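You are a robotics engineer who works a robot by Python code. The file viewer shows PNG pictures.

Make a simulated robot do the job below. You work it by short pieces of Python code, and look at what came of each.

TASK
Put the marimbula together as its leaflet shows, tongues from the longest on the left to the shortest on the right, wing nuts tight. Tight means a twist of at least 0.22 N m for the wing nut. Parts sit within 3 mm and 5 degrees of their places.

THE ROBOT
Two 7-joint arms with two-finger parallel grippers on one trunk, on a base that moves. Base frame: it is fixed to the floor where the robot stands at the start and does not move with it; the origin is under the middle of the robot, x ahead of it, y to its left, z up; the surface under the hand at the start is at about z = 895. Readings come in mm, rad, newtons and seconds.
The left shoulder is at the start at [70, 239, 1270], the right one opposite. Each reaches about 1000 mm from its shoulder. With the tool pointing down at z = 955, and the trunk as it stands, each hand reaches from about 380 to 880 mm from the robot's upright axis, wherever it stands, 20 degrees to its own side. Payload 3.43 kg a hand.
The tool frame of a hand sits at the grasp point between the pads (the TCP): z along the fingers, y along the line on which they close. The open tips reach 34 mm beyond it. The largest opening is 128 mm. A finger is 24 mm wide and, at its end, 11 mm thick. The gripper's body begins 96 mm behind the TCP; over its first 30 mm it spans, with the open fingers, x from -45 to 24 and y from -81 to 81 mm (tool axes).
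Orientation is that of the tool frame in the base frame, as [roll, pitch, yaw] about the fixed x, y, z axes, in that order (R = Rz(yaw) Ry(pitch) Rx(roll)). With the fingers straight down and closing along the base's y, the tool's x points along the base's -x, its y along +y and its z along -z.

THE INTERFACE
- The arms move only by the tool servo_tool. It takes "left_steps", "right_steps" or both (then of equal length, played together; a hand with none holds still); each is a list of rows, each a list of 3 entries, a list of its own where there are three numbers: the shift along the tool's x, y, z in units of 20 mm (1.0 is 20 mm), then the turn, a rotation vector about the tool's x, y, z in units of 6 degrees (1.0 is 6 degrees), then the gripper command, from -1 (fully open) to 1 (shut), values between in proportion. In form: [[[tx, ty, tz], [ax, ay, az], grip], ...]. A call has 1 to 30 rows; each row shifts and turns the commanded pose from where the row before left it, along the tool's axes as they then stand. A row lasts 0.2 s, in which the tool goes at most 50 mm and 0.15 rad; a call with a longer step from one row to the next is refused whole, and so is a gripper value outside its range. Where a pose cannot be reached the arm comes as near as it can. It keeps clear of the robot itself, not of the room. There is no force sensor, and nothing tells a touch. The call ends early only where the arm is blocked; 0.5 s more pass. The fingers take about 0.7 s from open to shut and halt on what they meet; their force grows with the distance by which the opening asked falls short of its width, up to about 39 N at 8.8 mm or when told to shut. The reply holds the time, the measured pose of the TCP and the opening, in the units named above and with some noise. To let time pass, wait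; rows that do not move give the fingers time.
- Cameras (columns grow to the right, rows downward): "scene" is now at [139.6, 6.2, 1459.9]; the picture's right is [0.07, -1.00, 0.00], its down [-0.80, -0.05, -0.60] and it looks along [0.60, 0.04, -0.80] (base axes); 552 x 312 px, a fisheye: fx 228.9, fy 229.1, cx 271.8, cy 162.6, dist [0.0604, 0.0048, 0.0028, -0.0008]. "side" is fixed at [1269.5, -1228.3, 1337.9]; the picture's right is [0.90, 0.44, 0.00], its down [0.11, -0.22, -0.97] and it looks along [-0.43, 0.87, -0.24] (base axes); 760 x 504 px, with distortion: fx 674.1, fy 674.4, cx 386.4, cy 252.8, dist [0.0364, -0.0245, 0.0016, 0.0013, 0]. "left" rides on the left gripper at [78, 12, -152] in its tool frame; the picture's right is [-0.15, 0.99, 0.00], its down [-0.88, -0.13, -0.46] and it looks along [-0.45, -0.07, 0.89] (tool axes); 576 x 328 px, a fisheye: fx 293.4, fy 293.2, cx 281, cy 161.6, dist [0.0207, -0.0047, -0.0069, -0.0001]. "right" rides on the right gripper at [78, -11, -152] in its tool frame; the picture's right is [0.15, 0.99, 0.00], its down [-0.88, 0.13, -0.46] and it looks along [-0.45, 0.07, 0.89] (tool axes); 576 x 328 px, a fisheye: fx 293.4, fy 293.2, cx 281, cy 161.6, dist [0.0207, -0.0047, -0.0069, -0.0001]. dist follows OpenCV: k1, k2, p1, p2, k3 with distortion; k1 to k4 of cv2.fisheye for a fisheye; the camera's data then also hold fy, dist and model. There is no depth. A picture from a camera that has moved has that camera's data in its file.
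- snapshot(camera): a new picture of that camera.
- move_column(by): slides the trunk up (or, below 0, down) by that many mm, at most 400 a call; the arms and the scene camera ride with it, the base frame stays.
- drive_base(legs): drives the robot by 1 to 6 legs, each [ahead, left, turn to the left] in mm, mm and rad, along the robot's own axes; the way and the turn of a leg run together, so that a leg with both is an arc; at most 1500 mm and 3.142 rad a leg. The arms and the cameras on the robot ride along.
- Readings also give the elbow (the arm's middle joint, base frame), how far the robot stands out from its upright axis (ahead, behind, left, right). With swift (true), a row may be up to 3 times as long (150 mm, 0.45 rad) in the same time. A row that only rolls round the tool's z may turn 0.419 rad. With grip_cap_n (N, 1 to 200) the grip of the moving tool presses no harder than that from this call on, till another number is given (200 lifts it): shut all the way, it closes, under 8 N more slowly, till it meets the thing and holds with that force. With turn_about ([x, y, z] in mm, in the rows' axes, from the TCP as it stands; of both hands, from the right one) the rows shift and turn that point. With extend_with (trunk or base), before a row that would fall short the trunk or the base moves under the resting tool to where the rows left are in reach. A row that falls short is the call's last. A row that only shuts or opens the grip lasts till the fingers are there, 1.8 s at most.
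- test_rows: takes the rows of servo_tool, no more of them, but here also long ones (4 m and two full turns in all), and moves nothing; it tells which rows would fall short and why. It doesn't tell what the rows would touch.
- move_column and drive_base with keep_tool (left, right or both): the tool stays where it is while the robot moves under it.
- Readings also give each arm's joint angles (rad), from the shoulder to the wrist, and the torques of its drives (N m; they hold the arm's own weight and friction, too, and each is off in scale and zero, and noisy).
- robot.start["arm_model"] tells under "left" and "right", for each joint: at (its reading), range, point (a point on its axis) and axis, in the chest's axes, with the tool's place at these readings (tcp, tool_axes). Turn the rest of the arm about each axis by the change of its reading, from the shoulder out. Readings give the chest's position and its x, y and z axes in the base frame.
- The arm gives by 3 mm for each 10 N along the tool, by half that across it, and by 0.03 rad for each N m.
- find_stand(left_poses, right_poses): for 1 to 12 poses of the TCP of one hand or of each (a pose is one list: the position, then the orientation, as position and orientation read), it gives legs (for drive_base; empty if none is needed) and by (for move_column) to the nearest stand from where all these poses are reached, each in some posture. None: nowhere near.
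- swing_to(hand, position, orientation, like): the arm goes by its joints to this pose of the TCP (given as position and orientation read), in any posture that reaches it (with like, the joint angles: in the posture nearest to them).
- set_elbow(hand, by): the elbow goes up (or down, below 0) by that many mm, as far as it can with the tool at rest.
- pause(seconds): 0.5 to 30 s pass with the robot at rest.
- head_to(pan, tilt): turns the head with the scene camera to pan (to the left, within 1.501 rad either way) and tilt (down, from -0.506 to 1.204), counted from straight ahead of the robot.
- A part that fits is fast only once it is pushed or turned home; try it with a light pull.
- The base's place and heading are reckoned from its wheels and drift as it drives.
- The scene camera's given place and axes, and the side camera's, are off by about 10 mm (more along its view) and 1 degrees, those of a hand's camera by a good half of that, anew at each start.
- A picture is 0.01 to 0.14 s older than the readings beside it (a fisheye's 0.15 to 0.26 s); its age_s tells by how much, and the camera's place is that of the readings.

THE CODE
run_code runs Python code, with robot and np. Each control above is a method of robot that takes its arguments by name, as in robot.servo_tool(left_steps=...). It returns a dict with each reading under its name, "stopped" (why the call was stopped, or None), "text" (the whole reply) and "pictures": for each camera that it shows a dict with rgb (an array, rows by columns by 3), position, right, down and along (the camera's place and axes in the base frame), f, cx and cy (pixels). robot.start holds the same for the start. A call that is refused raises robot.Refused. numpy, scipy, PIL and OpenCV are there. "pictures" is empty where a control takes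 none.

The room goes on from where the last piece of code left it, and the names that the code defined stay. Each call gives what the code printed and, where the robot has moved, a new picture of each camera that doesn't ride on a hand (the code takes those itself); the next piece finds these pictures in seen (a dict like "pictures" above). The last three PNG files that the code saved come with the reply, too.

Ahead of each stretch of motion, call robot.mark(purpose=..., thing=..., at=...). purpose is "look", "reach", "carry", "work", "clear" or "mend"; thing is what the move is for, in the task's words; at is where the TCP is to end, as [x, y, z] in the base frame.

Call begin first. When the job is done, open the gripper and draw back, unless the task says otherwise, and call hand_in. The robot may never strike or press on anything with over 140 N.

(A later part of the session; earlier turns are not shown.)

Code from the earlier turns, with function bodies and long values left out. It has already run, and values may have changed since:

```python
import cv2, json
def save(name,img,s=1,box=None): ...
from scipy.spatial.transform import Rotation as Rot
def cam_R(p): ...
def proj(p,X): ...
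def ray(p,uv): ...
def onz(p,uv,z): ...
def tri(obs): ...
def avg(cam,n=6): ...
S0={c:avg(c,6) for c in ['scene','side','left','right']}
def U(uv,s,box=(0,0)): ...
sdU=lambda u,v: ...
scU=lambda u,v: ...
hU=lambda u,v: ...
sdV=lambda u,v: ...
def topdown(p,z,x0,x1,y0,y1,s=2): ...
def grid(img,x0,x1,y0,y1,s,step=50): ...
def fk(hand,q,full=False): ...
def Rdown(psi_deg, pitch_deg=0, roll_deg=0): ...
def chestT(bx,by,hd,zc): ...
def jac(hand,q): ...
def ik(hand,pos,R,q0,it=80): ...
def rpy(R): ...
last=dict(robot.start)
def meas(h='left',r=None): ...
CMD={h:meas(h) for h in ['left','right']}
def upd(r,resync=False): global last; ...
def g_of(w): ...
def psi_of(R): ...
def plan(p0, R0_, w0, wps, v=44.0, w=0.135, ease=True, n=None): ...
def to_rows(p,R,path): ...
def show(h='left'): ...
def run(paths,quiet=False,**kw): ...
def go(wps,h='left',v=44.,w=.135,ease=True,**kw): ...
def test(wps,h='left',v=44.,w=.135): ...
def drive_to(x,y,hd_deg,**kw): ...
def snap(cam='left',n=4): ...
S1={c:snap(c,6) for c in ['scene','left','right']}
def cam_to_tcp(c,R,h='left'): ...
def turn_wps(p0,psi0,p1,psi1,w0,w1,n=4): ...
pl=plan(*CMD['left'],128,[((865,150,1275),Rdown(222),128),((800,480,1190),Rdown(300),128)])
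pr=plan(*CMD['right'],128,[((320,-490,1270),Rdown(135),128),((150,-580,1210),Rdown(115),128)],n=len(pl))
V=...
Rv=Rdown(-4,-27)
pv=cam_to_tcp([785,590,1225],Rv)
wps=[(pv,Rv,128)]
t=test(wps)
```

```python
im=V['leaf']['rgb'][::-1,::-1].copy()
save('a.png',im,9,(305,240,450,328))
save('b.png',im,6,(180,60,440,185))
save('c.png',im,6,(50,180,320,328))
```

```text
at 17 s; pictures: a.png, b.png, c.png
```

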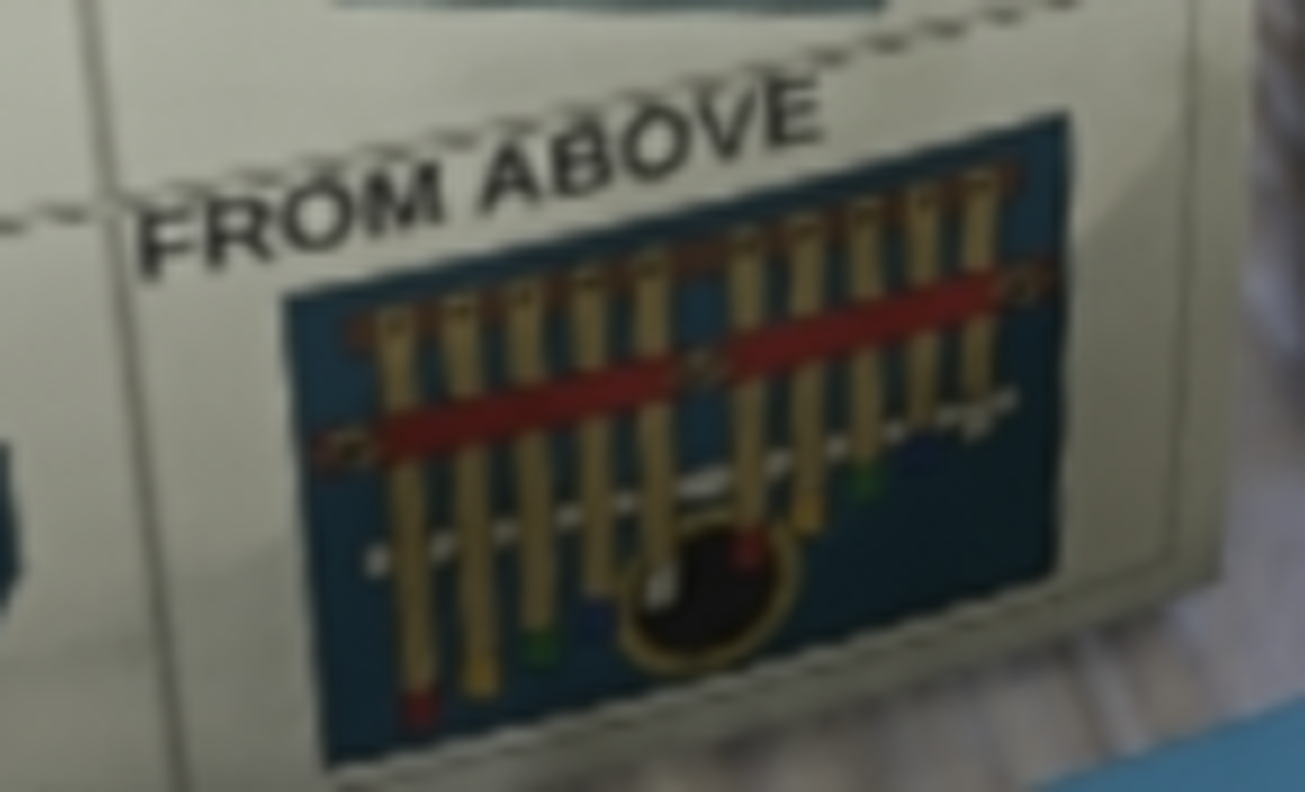

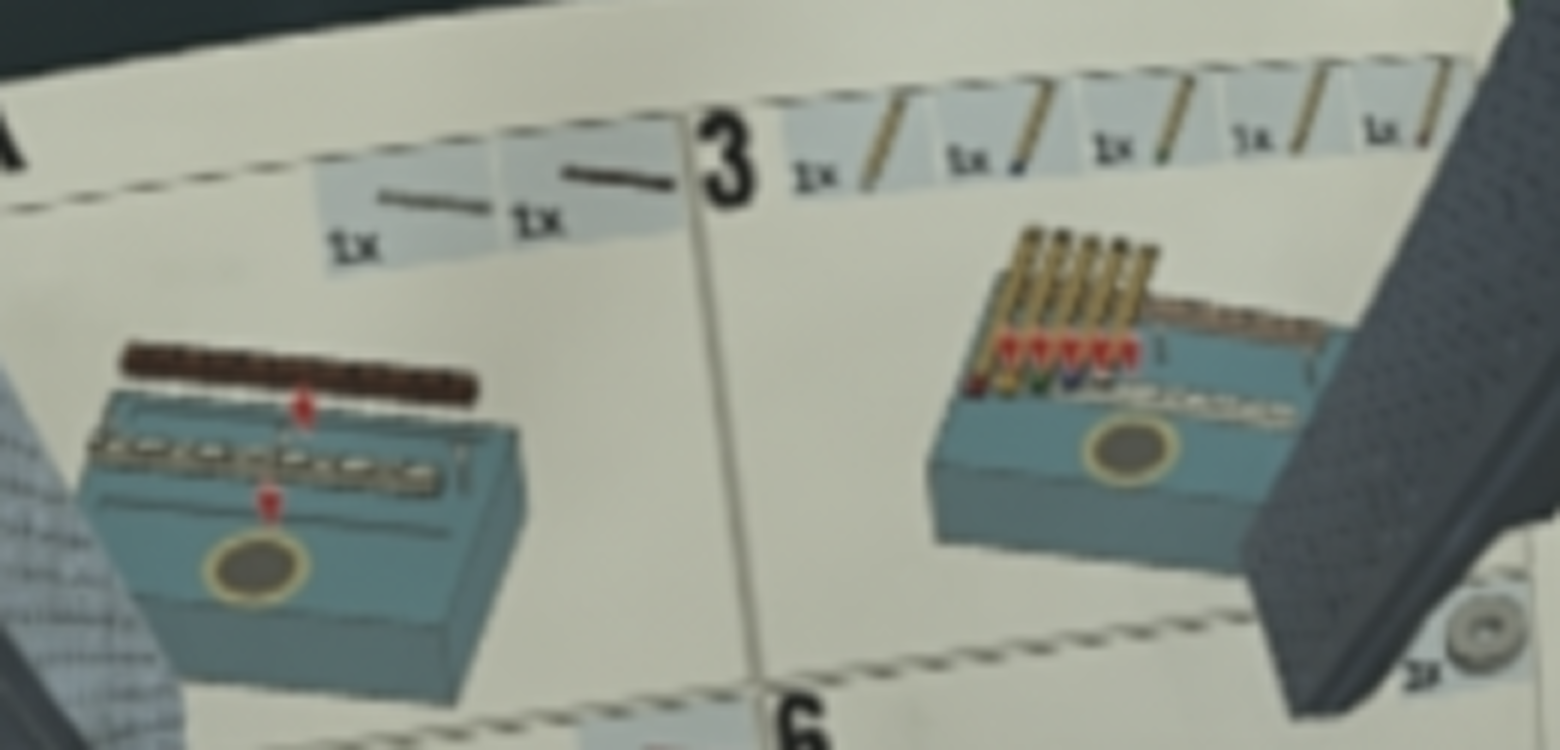

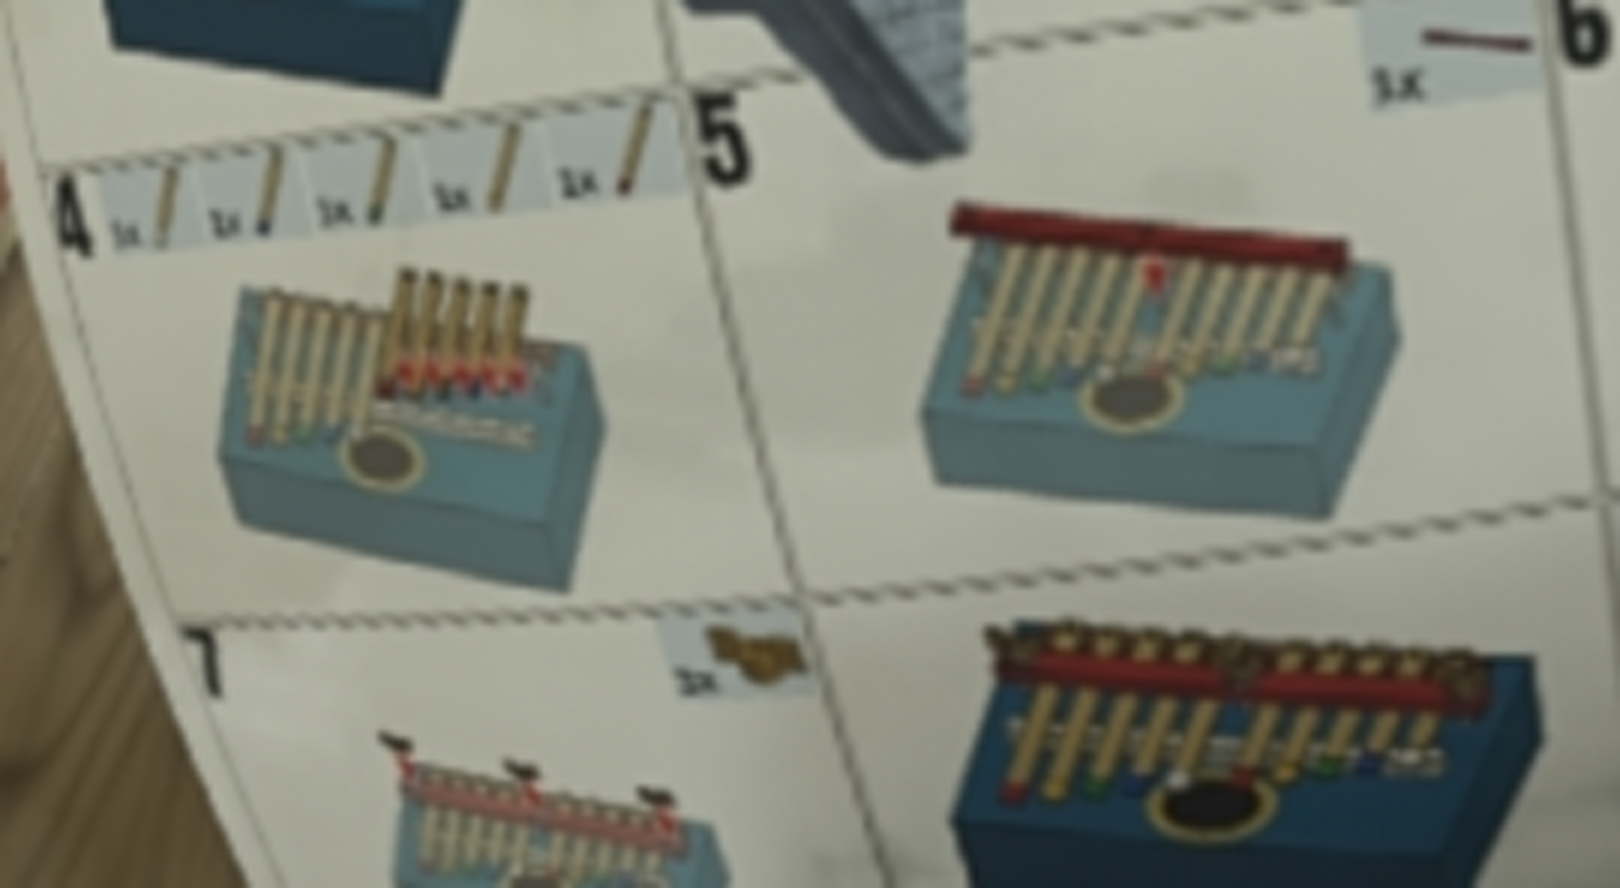

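```python
def Rmount(h='left'):
    r,d,a=([-0.15,0.99,0],[-0.88,-0.13,-0.46],[-0.45,-0.07,0.89]) if h=='left' else ([0.15,0.99,0],[-0.88,0.13,-0.46],[-0.45,0.07,0.89])
    u,s,vt=np.linalg.svd(np.array([r,d,a]).T);return u@vt
S0['left']['state']={k:v for k,v in robot.start.items() if k not in('pictures','text','arm_model')}
for k,p in [('s0',S0['left']),('s1',S1['left']),('box1',V['box1']),('leaf',V['leaf'])]:
    pm,Rm=meas('left',p['state'])
    print(k,Rm.T@(p['position']-pm),np.degrees(Rot.from_matrix(Rm.T@cam_R(p)).as_rotvec()))
    st=p['state'];Rc=np.array(st['chest axes']).T;pf,Rf=fk('left',st['left_joint angles'])
    print('   fk',Rc@pf+np.array(st['chest position'])-pm)
print(np.degrees(Rot.from_matrix(Rmount()).as_rotvec()))
a=robot.snapshot(camera='left');b=robot.snapshot(camera='left')
print(a['pictures']['left']['position'],b['pictures']['left']['position'],np.std(a['pictures']['left']['rgb'].astype(float)-b['pictures']['left']['rgb']))
print(last['text'])
save('a.png',V['box1']['rgb'],6,(130,0,380,150))
save('b.png',V['box1']['rgb'],7,(150,150,350,290))
```

```text
s0 [  78.1    12.86 -152.55] [-20.13 -23.33  96.29]
   fk [-5.39 -1.99  2.25]
s1 [  77.24   12.61 -150.52] [-19.92 -23.18  96.41]
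   fk [-4.39  2.23  1.81]
box1 [  76.79   11.95 -153.25] [-19.99 -23.23  96.28]
   fk [-4.81  2.32  3.13]
leaf [  78.66   10.26 -151.46] [-20.21 -23.25  96.31]
   fk [-3.48  0.8  -0.  ]
[-20.04 -23.43  96.47]
[ 783.1  592.7 1225.9] [ 783.1  592.7 1225.9] 1.841658795667524
time_s: 16.6
left_position: [646.0, 613.1, 1125.8]
left_orientation: [-3.141, 0.465, -0.073]
left_grip_width: 128.2
left_joint angles: [1.108, 2.15, -1.539, 1.566, -1.353, 1.684, -0.099]
left_joint torques: [-5.42, 15.58, 6.59, -2.32, -0.02, 0.5, 0.49]
left_elbow: [435.8, 561.1, 1441.9]
right_position: [149.2, -579.2, 1212.4]
right_orientation: [-3.139, -0.002, 2.013]
right_grip_width: 128.1
right_joint angles: [1.723, 1.766, -1.344, 2.405, -1.304, 1.845, -1.936]
right_joint torques: [6.11, -3.23, 7.26, -5.31, 0.08, -0.33, -0.23]
right_elbow: [-173.9, -572.9, 1351.8]
left joints allow a turn about the tool's z of: [2.793, -3.142]
trunk travel left (down, up): [-832.0, 108.0]
robot x, y, heading: [183.2, -12.8, -0.597]
stands out: [344.0, 299.0, 890.0, 741.0]
chest position: [184.5, -11.9, 1350.3]
chest axes: [[0.828, -0.5607, -0.0004], [0.5607, 0.828, -0.0003], [0.0005, 0.0, 1.0]]
head pan, tilt: [0.066, 0.92]
at 17 s; pictures: a.png, b.png
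```

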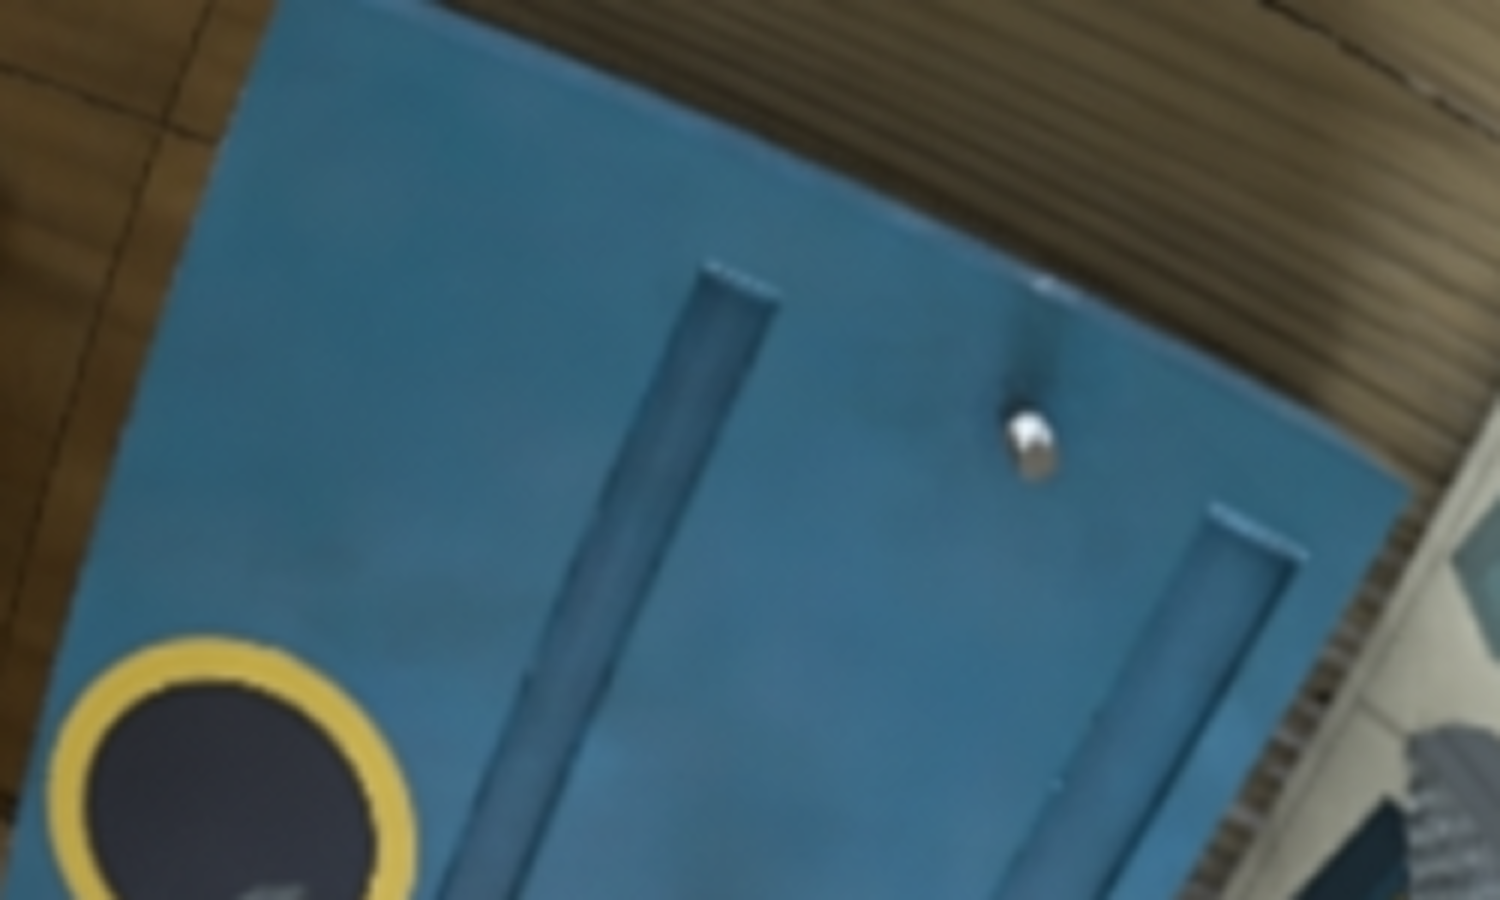

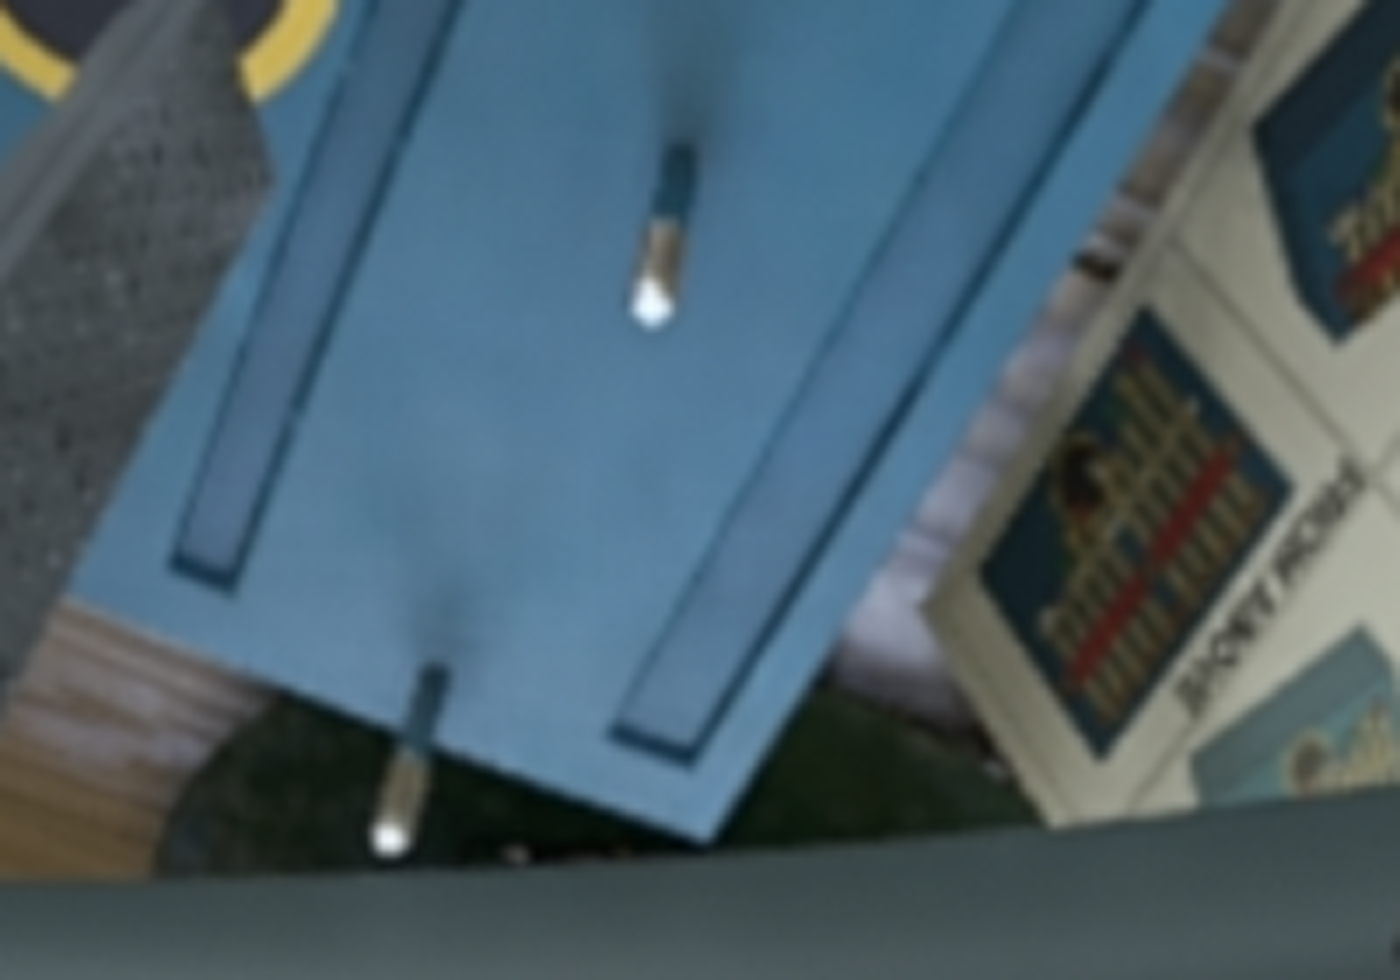

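```python
mp0=np.array([78,12,-152.])
mR0=Rot.from_rotvec(np.radians([-20.06,-23.25,96.32])).as_matrix()
def toolcam(mp=mp0,mR=mR0,base=None):
    p=dict(base or S0['left']);p['position']=np.array(mp);p['right'],p['down'],p['along']=mR.T;return p
tc=toolcam()
FP=np.array([[12,-64,34],[-12,-64,34],[12,64,34],[-12,64,34],[12,-75,34],[12,75,34],[12,-64,0],[12,64,0],[-12,-64,0],[-12,64,0]])
print(proj(tc,FP))
def crop(p,c,r,s,marks=None,gain=1):
    img=p['rgb'] if isinstance(p,dict) else p
    x0,y0=int(round(c[0]))-r[0],int(round(c[1]))-r[1]
    M=np.array([[s,0,(-x0+.5)*s-.5],[0,s,(-y0+.5)*s-.5]],float)
    o=cv2.warpAffine(img,M,(2*r[0]*s,2*r[1]*s),flags=cv2.INTER_CUBIC)
    o=np.clip(o.astype(np.float32)*gain,0,255).astype(np.uint8)
    for x in range((x0//10+1)*10,x0+2*r[0],10):
        X=int((x-x0+.5)*s);cv2.line(o,(X,0),(X,6),(255,255,0),1);cv2.putText(o,str(x),(X-12,18),0,.4,(255,255,0),1)
    for y in range((y0//10+1)*10,y0+2*r[1],10):
        Y=int((y-y0+.5)*s);cv2.line(o,(0,Y),(6,Y),(255,255,0),1);cv2.putText(o,str(y),(8,Y+4),0,.4,(255,255,0),1)
    if marks is not None:
        for m in np.atleast_2d(marks):
            cv2.drawMarker(o,(int(round((m[0]-x0+.5)*s-.5)),int(round((m[1]-y0+.5)*s-.5))),(255,0,255),cv2.MARKER_CROSS,9,1)
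    return o
uv=proj(tc,FP)
rows=[np.hstack([crop(p,(176,163),(30,28),12,uv,1.4),crop(p,(374,139),(30,28),12,uv,1.4)]) for p in [S1['left'],V['leaf']]]
save('a.png',np.vstack(rows))
```

```text
[[188.25 137.75]
 [197.03 167.37]
 [370.85 112.47]
 [371.59 144.36]
 [174.34 140.06]
 [385.98 110.8 ]
 [172.8  159.35]
 [386.96 130.53]
 [184.18 192.42]
 [386.41 166.83]]
at 17 s; pictures: a.png
```

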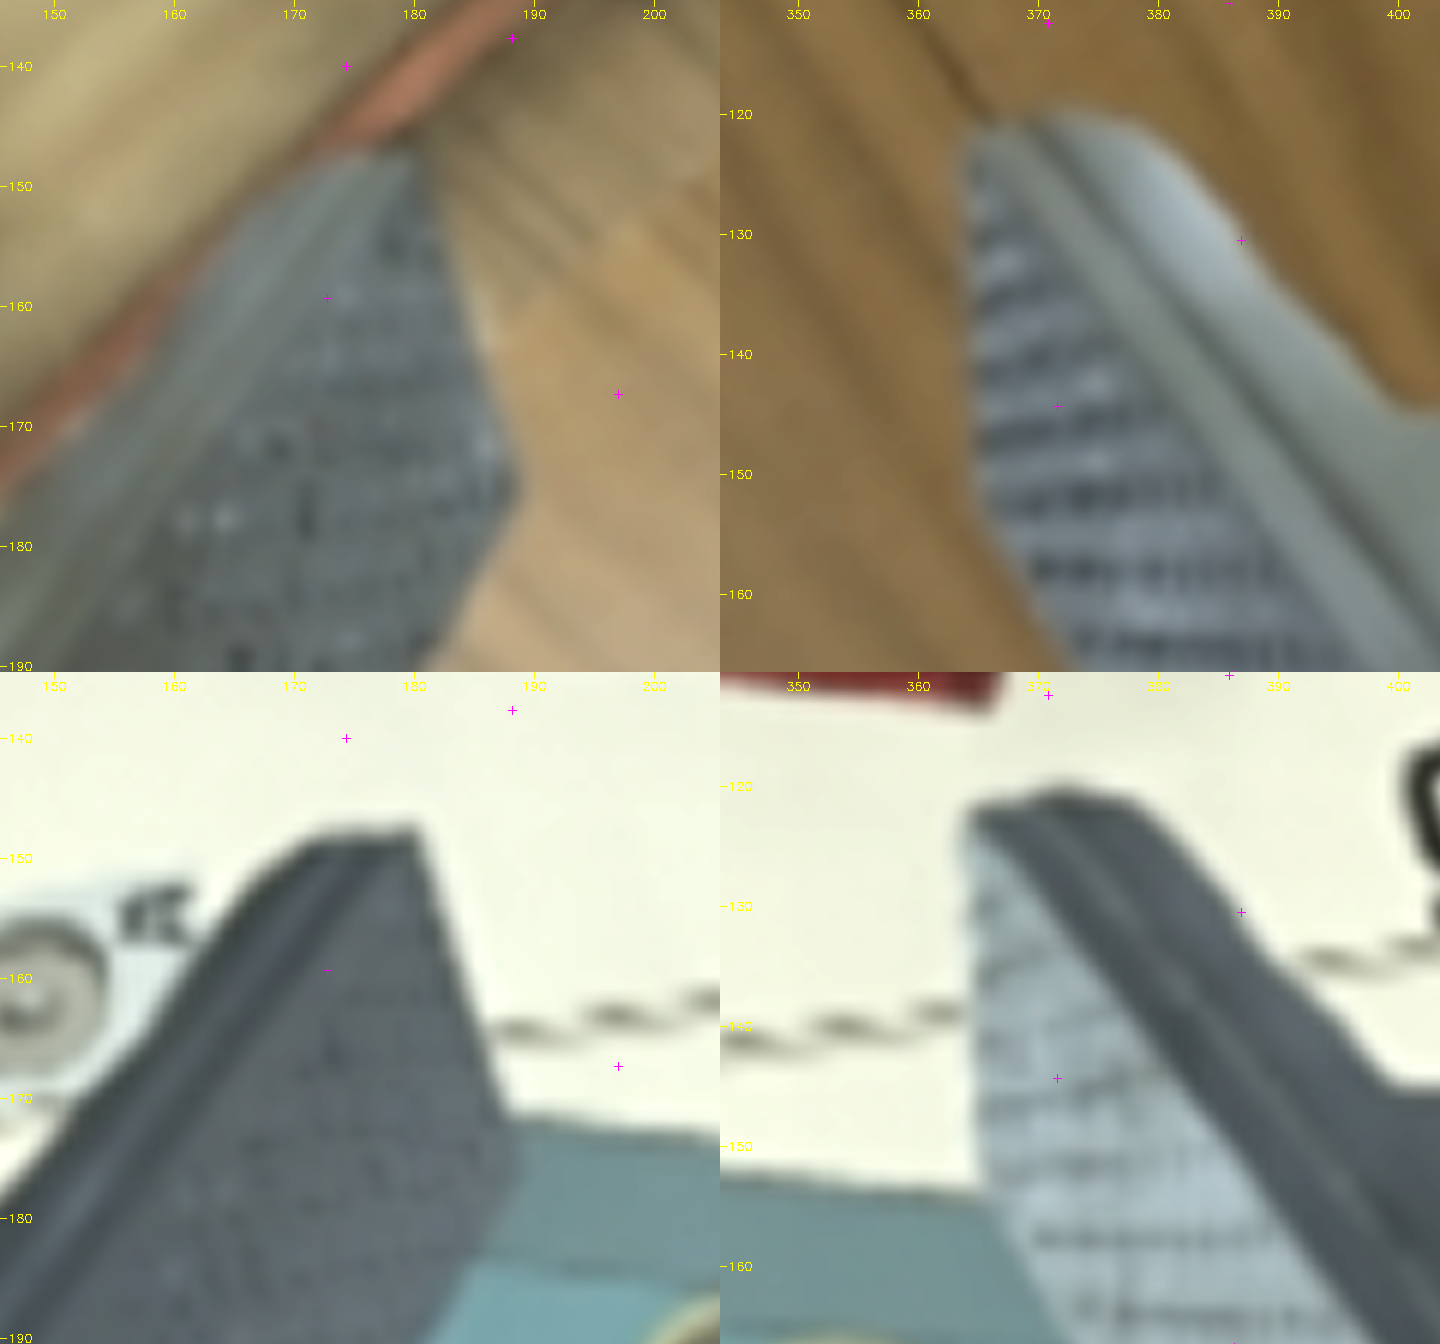

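```python
wps=[((735,470,1170),Rdown(-4,-10),128),((790,-70,1160),Rdown(-4),128)]
t=test(wps+[((700,-480,1070),Rdown(-4),128),((680,-495,945),Rdown(-4),128)])
robot.mark(purpose='reach',thing='bridge with pins',at=[680,-495,945])
go(wps);V['t1']=snap(n=6);V['t1']['cmd']=CMD['left'];save('a.png',V['t1']['rgb'],2.5)
```

```text
30 every row is in reach
left t 21.4 pos [ 790.   -69.4 1161.3] psi -4.07 err [0.  0.6 1.3] rot [ 0.05  0.17 -0.07] grip 128.2 q [ 1.45  0.94 -1.26  2.03 -1.54  1.79  1.61] elb [790.0, 262.8, 1324.1] tq [20.46, 2.99, 7.23, -1.09, 0.03, -0.27, 0.39]
at 21 s; pictures: scene, side, a.png
```

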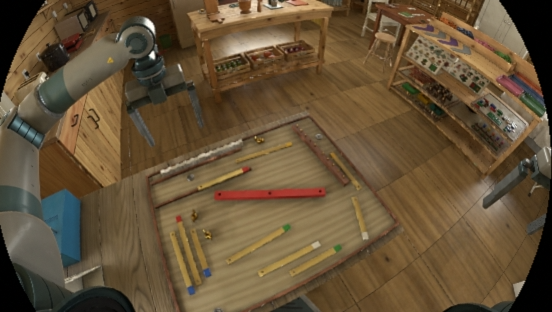

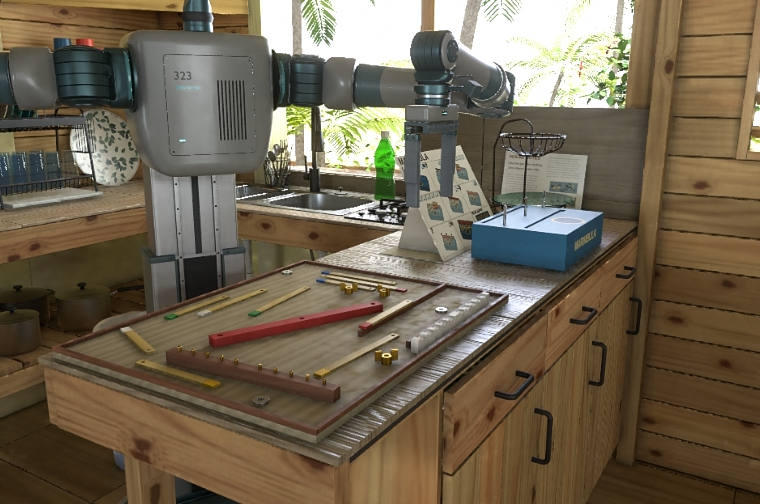

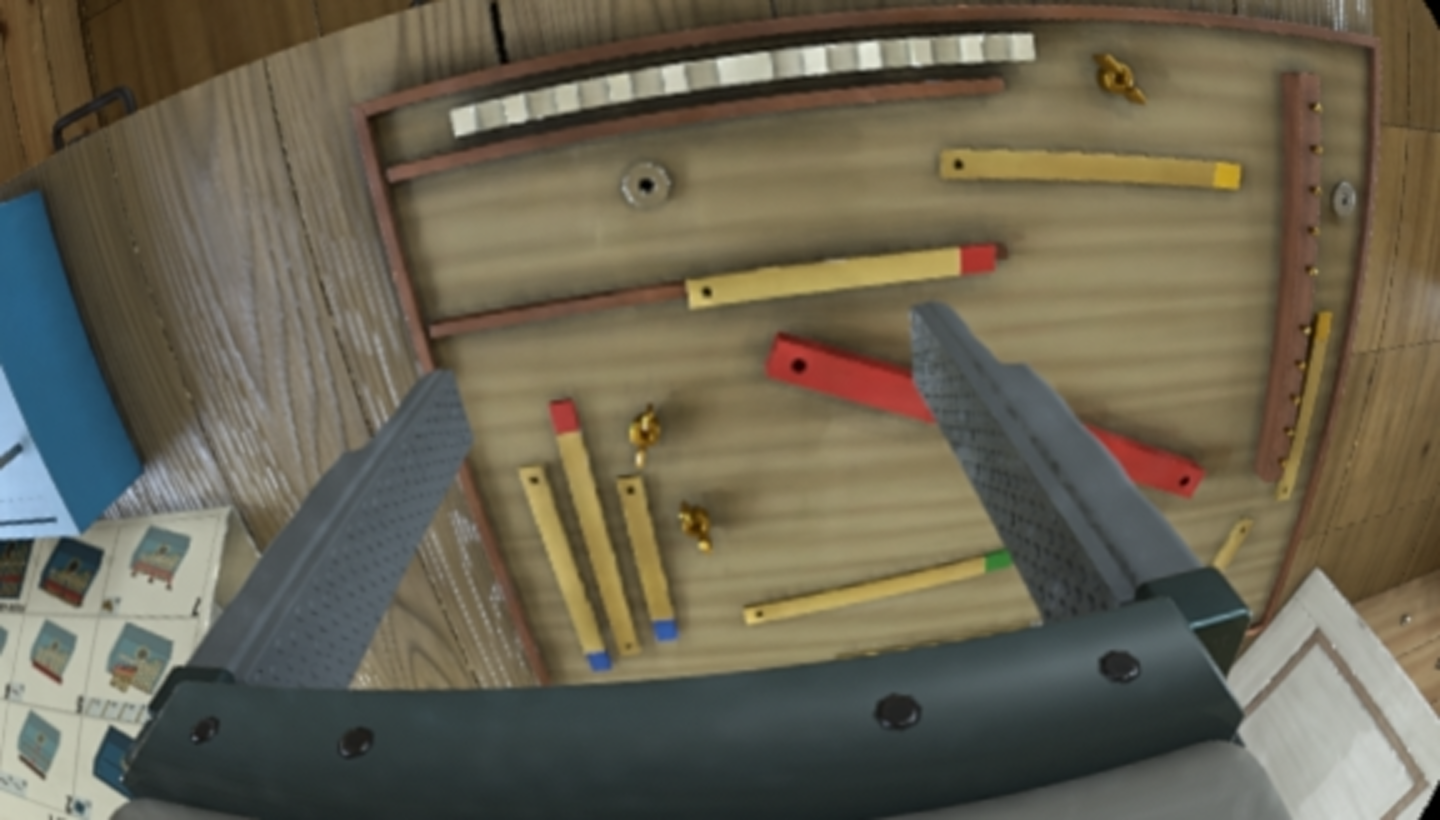

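```python
def view(name,n=6,cam='left'):
    p=snap(cam,n);p['cmd']=CMD['left'];p['stand']=STAND;V[name]=p;return p
STAND=1
for k in V: V[k]['stand']=1
V['s1']=S1['left'];V['s1']['stand']=1;V['s0']=S0['left'];V['s0']['stand']=0
wps=[((745,-470,1090),Rdown(-4),100)]
t=test(wps)
if 'every row' in t['text']:
    go(wps);save('a.png',view('t2')['rgb'],2.5)
```

```text
11 every row is in reach
left t 24.4 pos [ 743.  -471.1 1090.2] psi -4.07 err [-2.  -1.1  0.2] rot [ 0.04  0.05 -0.07] grip 100.0 q [ 1.46 -0.04 -1.39  0.93 -1.77  1.65  1.48] elb [703.4, -128.5, 1309.3] tq [30.19, -0.71, 5.45, 0.67, 0.04, -0.12, 0.39]
at 24 s; pictures: scene, side, a.png
```

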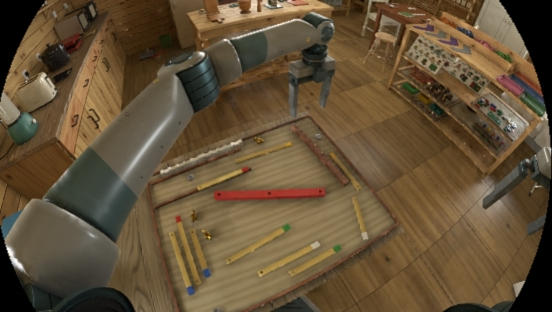

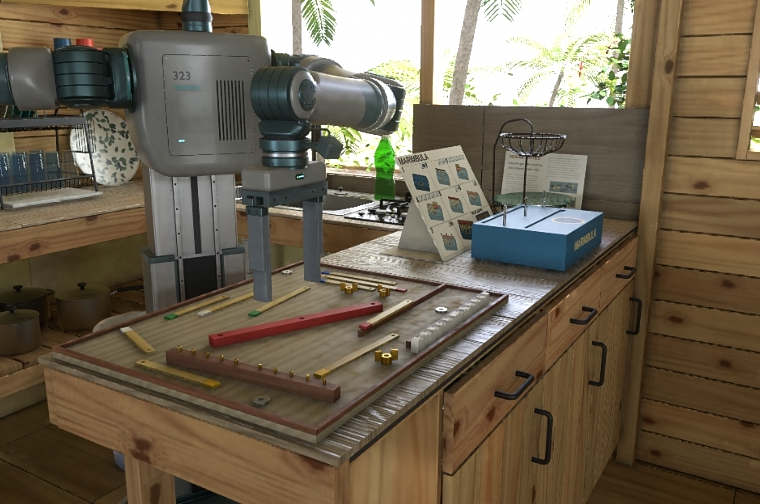

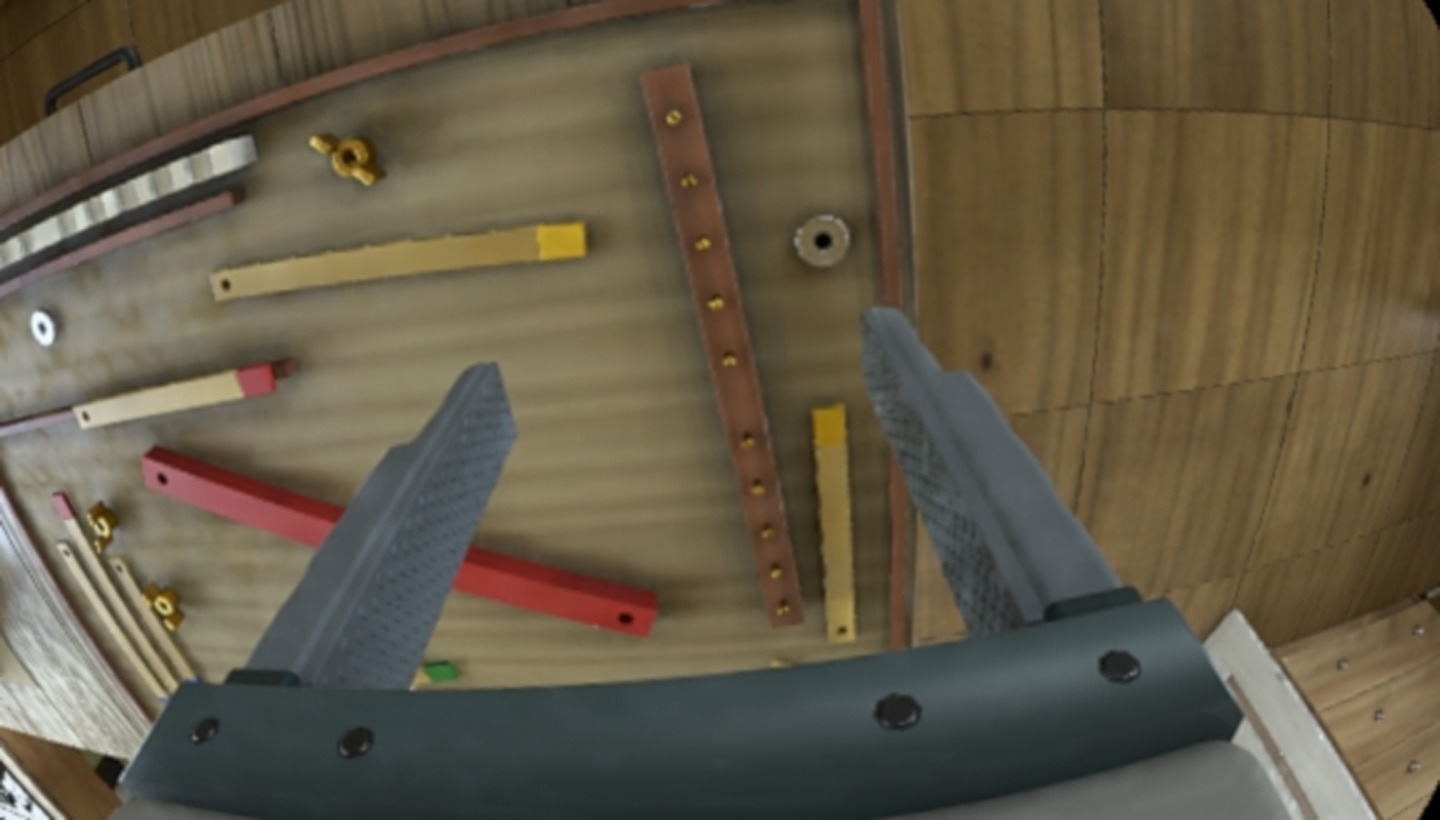

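```python
from scipy.ndimage import map_coordinates, gaussian_filter
from scipy.optimize import least_squares
def gray(p): 
    if 'gray' not in p: p['gray']=p['rgb'].astype(float)@np.array([.35,.5,.15])
    return p['gray']
def blob(p,uv,r=3.0,chan=None,sign=-1,it=4):
    g=gray(p) if chan is None else p['rgb'].astype(float)@np.array(chan)
    c=np.array(uv,float);d=np.arange(-r-1,r+1.01,.25);dx,dy=np.meshgrid(d,d);rr=np.hypot(dx,dy)
    for i in range(it):
        a=sign*map_coordinates(g,[c[1]+dy,c[0]+dx],order=3,mode='nearest')
        bg=np.median(a[(rr>r)&(rr<r+1)]);pk=a[rr<r].max()
        w=np.clip(a-(bg+.35*(pk-bg)),0,None)*(rr<r)
        c=c+np.array([(w*dx).sum(),(w*dy).sum()])/(w.sum()+1e-9)
    return c
raw={'s0':dict(rbL=(182,357),rbM=(55,304),redS=(243,409),greenL=(173,96),blueL=(351,249),blueS=(275,240),redL=(276,36),yellowL=(153,467),whiteL=(104,39),greenS=(43,24)),
's1':dict(rbR=(176,121),rbM=(318,48),yellowL=(497,171),w2=(681,29),whiteS=(100,138),yellowS=(98,189)),
't1':dict(w2=(646,184),yellowL=(958,164),redS=(707,292),rbL=(798,365),rbR=(1184,481),blueL=(533,480),blueS=(630,489),greenL=(758,613),redL=(627,646),whiteS=(1243,529)),
't2':dict(yellowL=(225,285),w2=(42,328),redS=(85,416),rbL=(162,479),rbR=(625,618),w3=(823,241),yellowS=(841,630))}
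OBS=[];tiles=[]
for v in raw:
    for k,uv in raw[v].items():
        r=4 if k in('rbL','rbR','rbM','w2','w3') else 2.6
        if (v,k) in [('t2','w2')]: r=2.5
        c=blob(V[v],hU(*uv),r,chan=(1,0,0) if k.startswith('rb') else None);OBS.append((v,k,c,.3))
        t=crop(V[v],c,(8,8),9,c,1.3);cv2.putText(t,v+k,(2,138),0,.45,(255,255,255),1);tiles.append(t)
def sheet(tiles,n=10):
    while len(tiles)%n: tiles=tiles+[np.zeros_like(tiles[0])]
    return np.vstack([np.hstack(tiles[i:i+n]) for i in range(0,len(tiles),n)])
save('a.png',sheet(tiles))
save('b.png',np.hstack([crop(V['t2'],(196,160),(25,25),14,None,1.5),crop(V['t2'],(355,138),(25,25),14,None,1.5)]))
# leaflet plane rectification
LO=np.array([664,335,900.]);Lu=np.array([27,407,0.]);Lu/=np.linalg.norm(Lu);Lv=np.array([509-664,360-335,256.]);Lv-=Lu*(Lv@Lu);Lv/=np.linalg.norm(Lv)
def rect(p,O,u,v,a0,a1,b0,b1,s=1):
    A,Bb=np.meshgrid(np.arange(a0,a1,1/s),np.arange(b1,b0,-1/s))
    uv=proj(p,O+A.ravel()[:,None]*u+Bb.ravel()[:,None]*v).astype(np.float32)
    return cv2.remap(p['rgb'],uv[:,0].reshape(A.shape),uv[:,1].reshape(A.shape),cv2.INTER_CUBIC)
save('c.png',sheet([rect(V[k],LO,Lu,Lv,-30,440,-30,330,1.5) for k in ['s0','box1','leaf','t1']],2))
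```

```text
at 24 s; pictures: a.png, b.png, c.png
```

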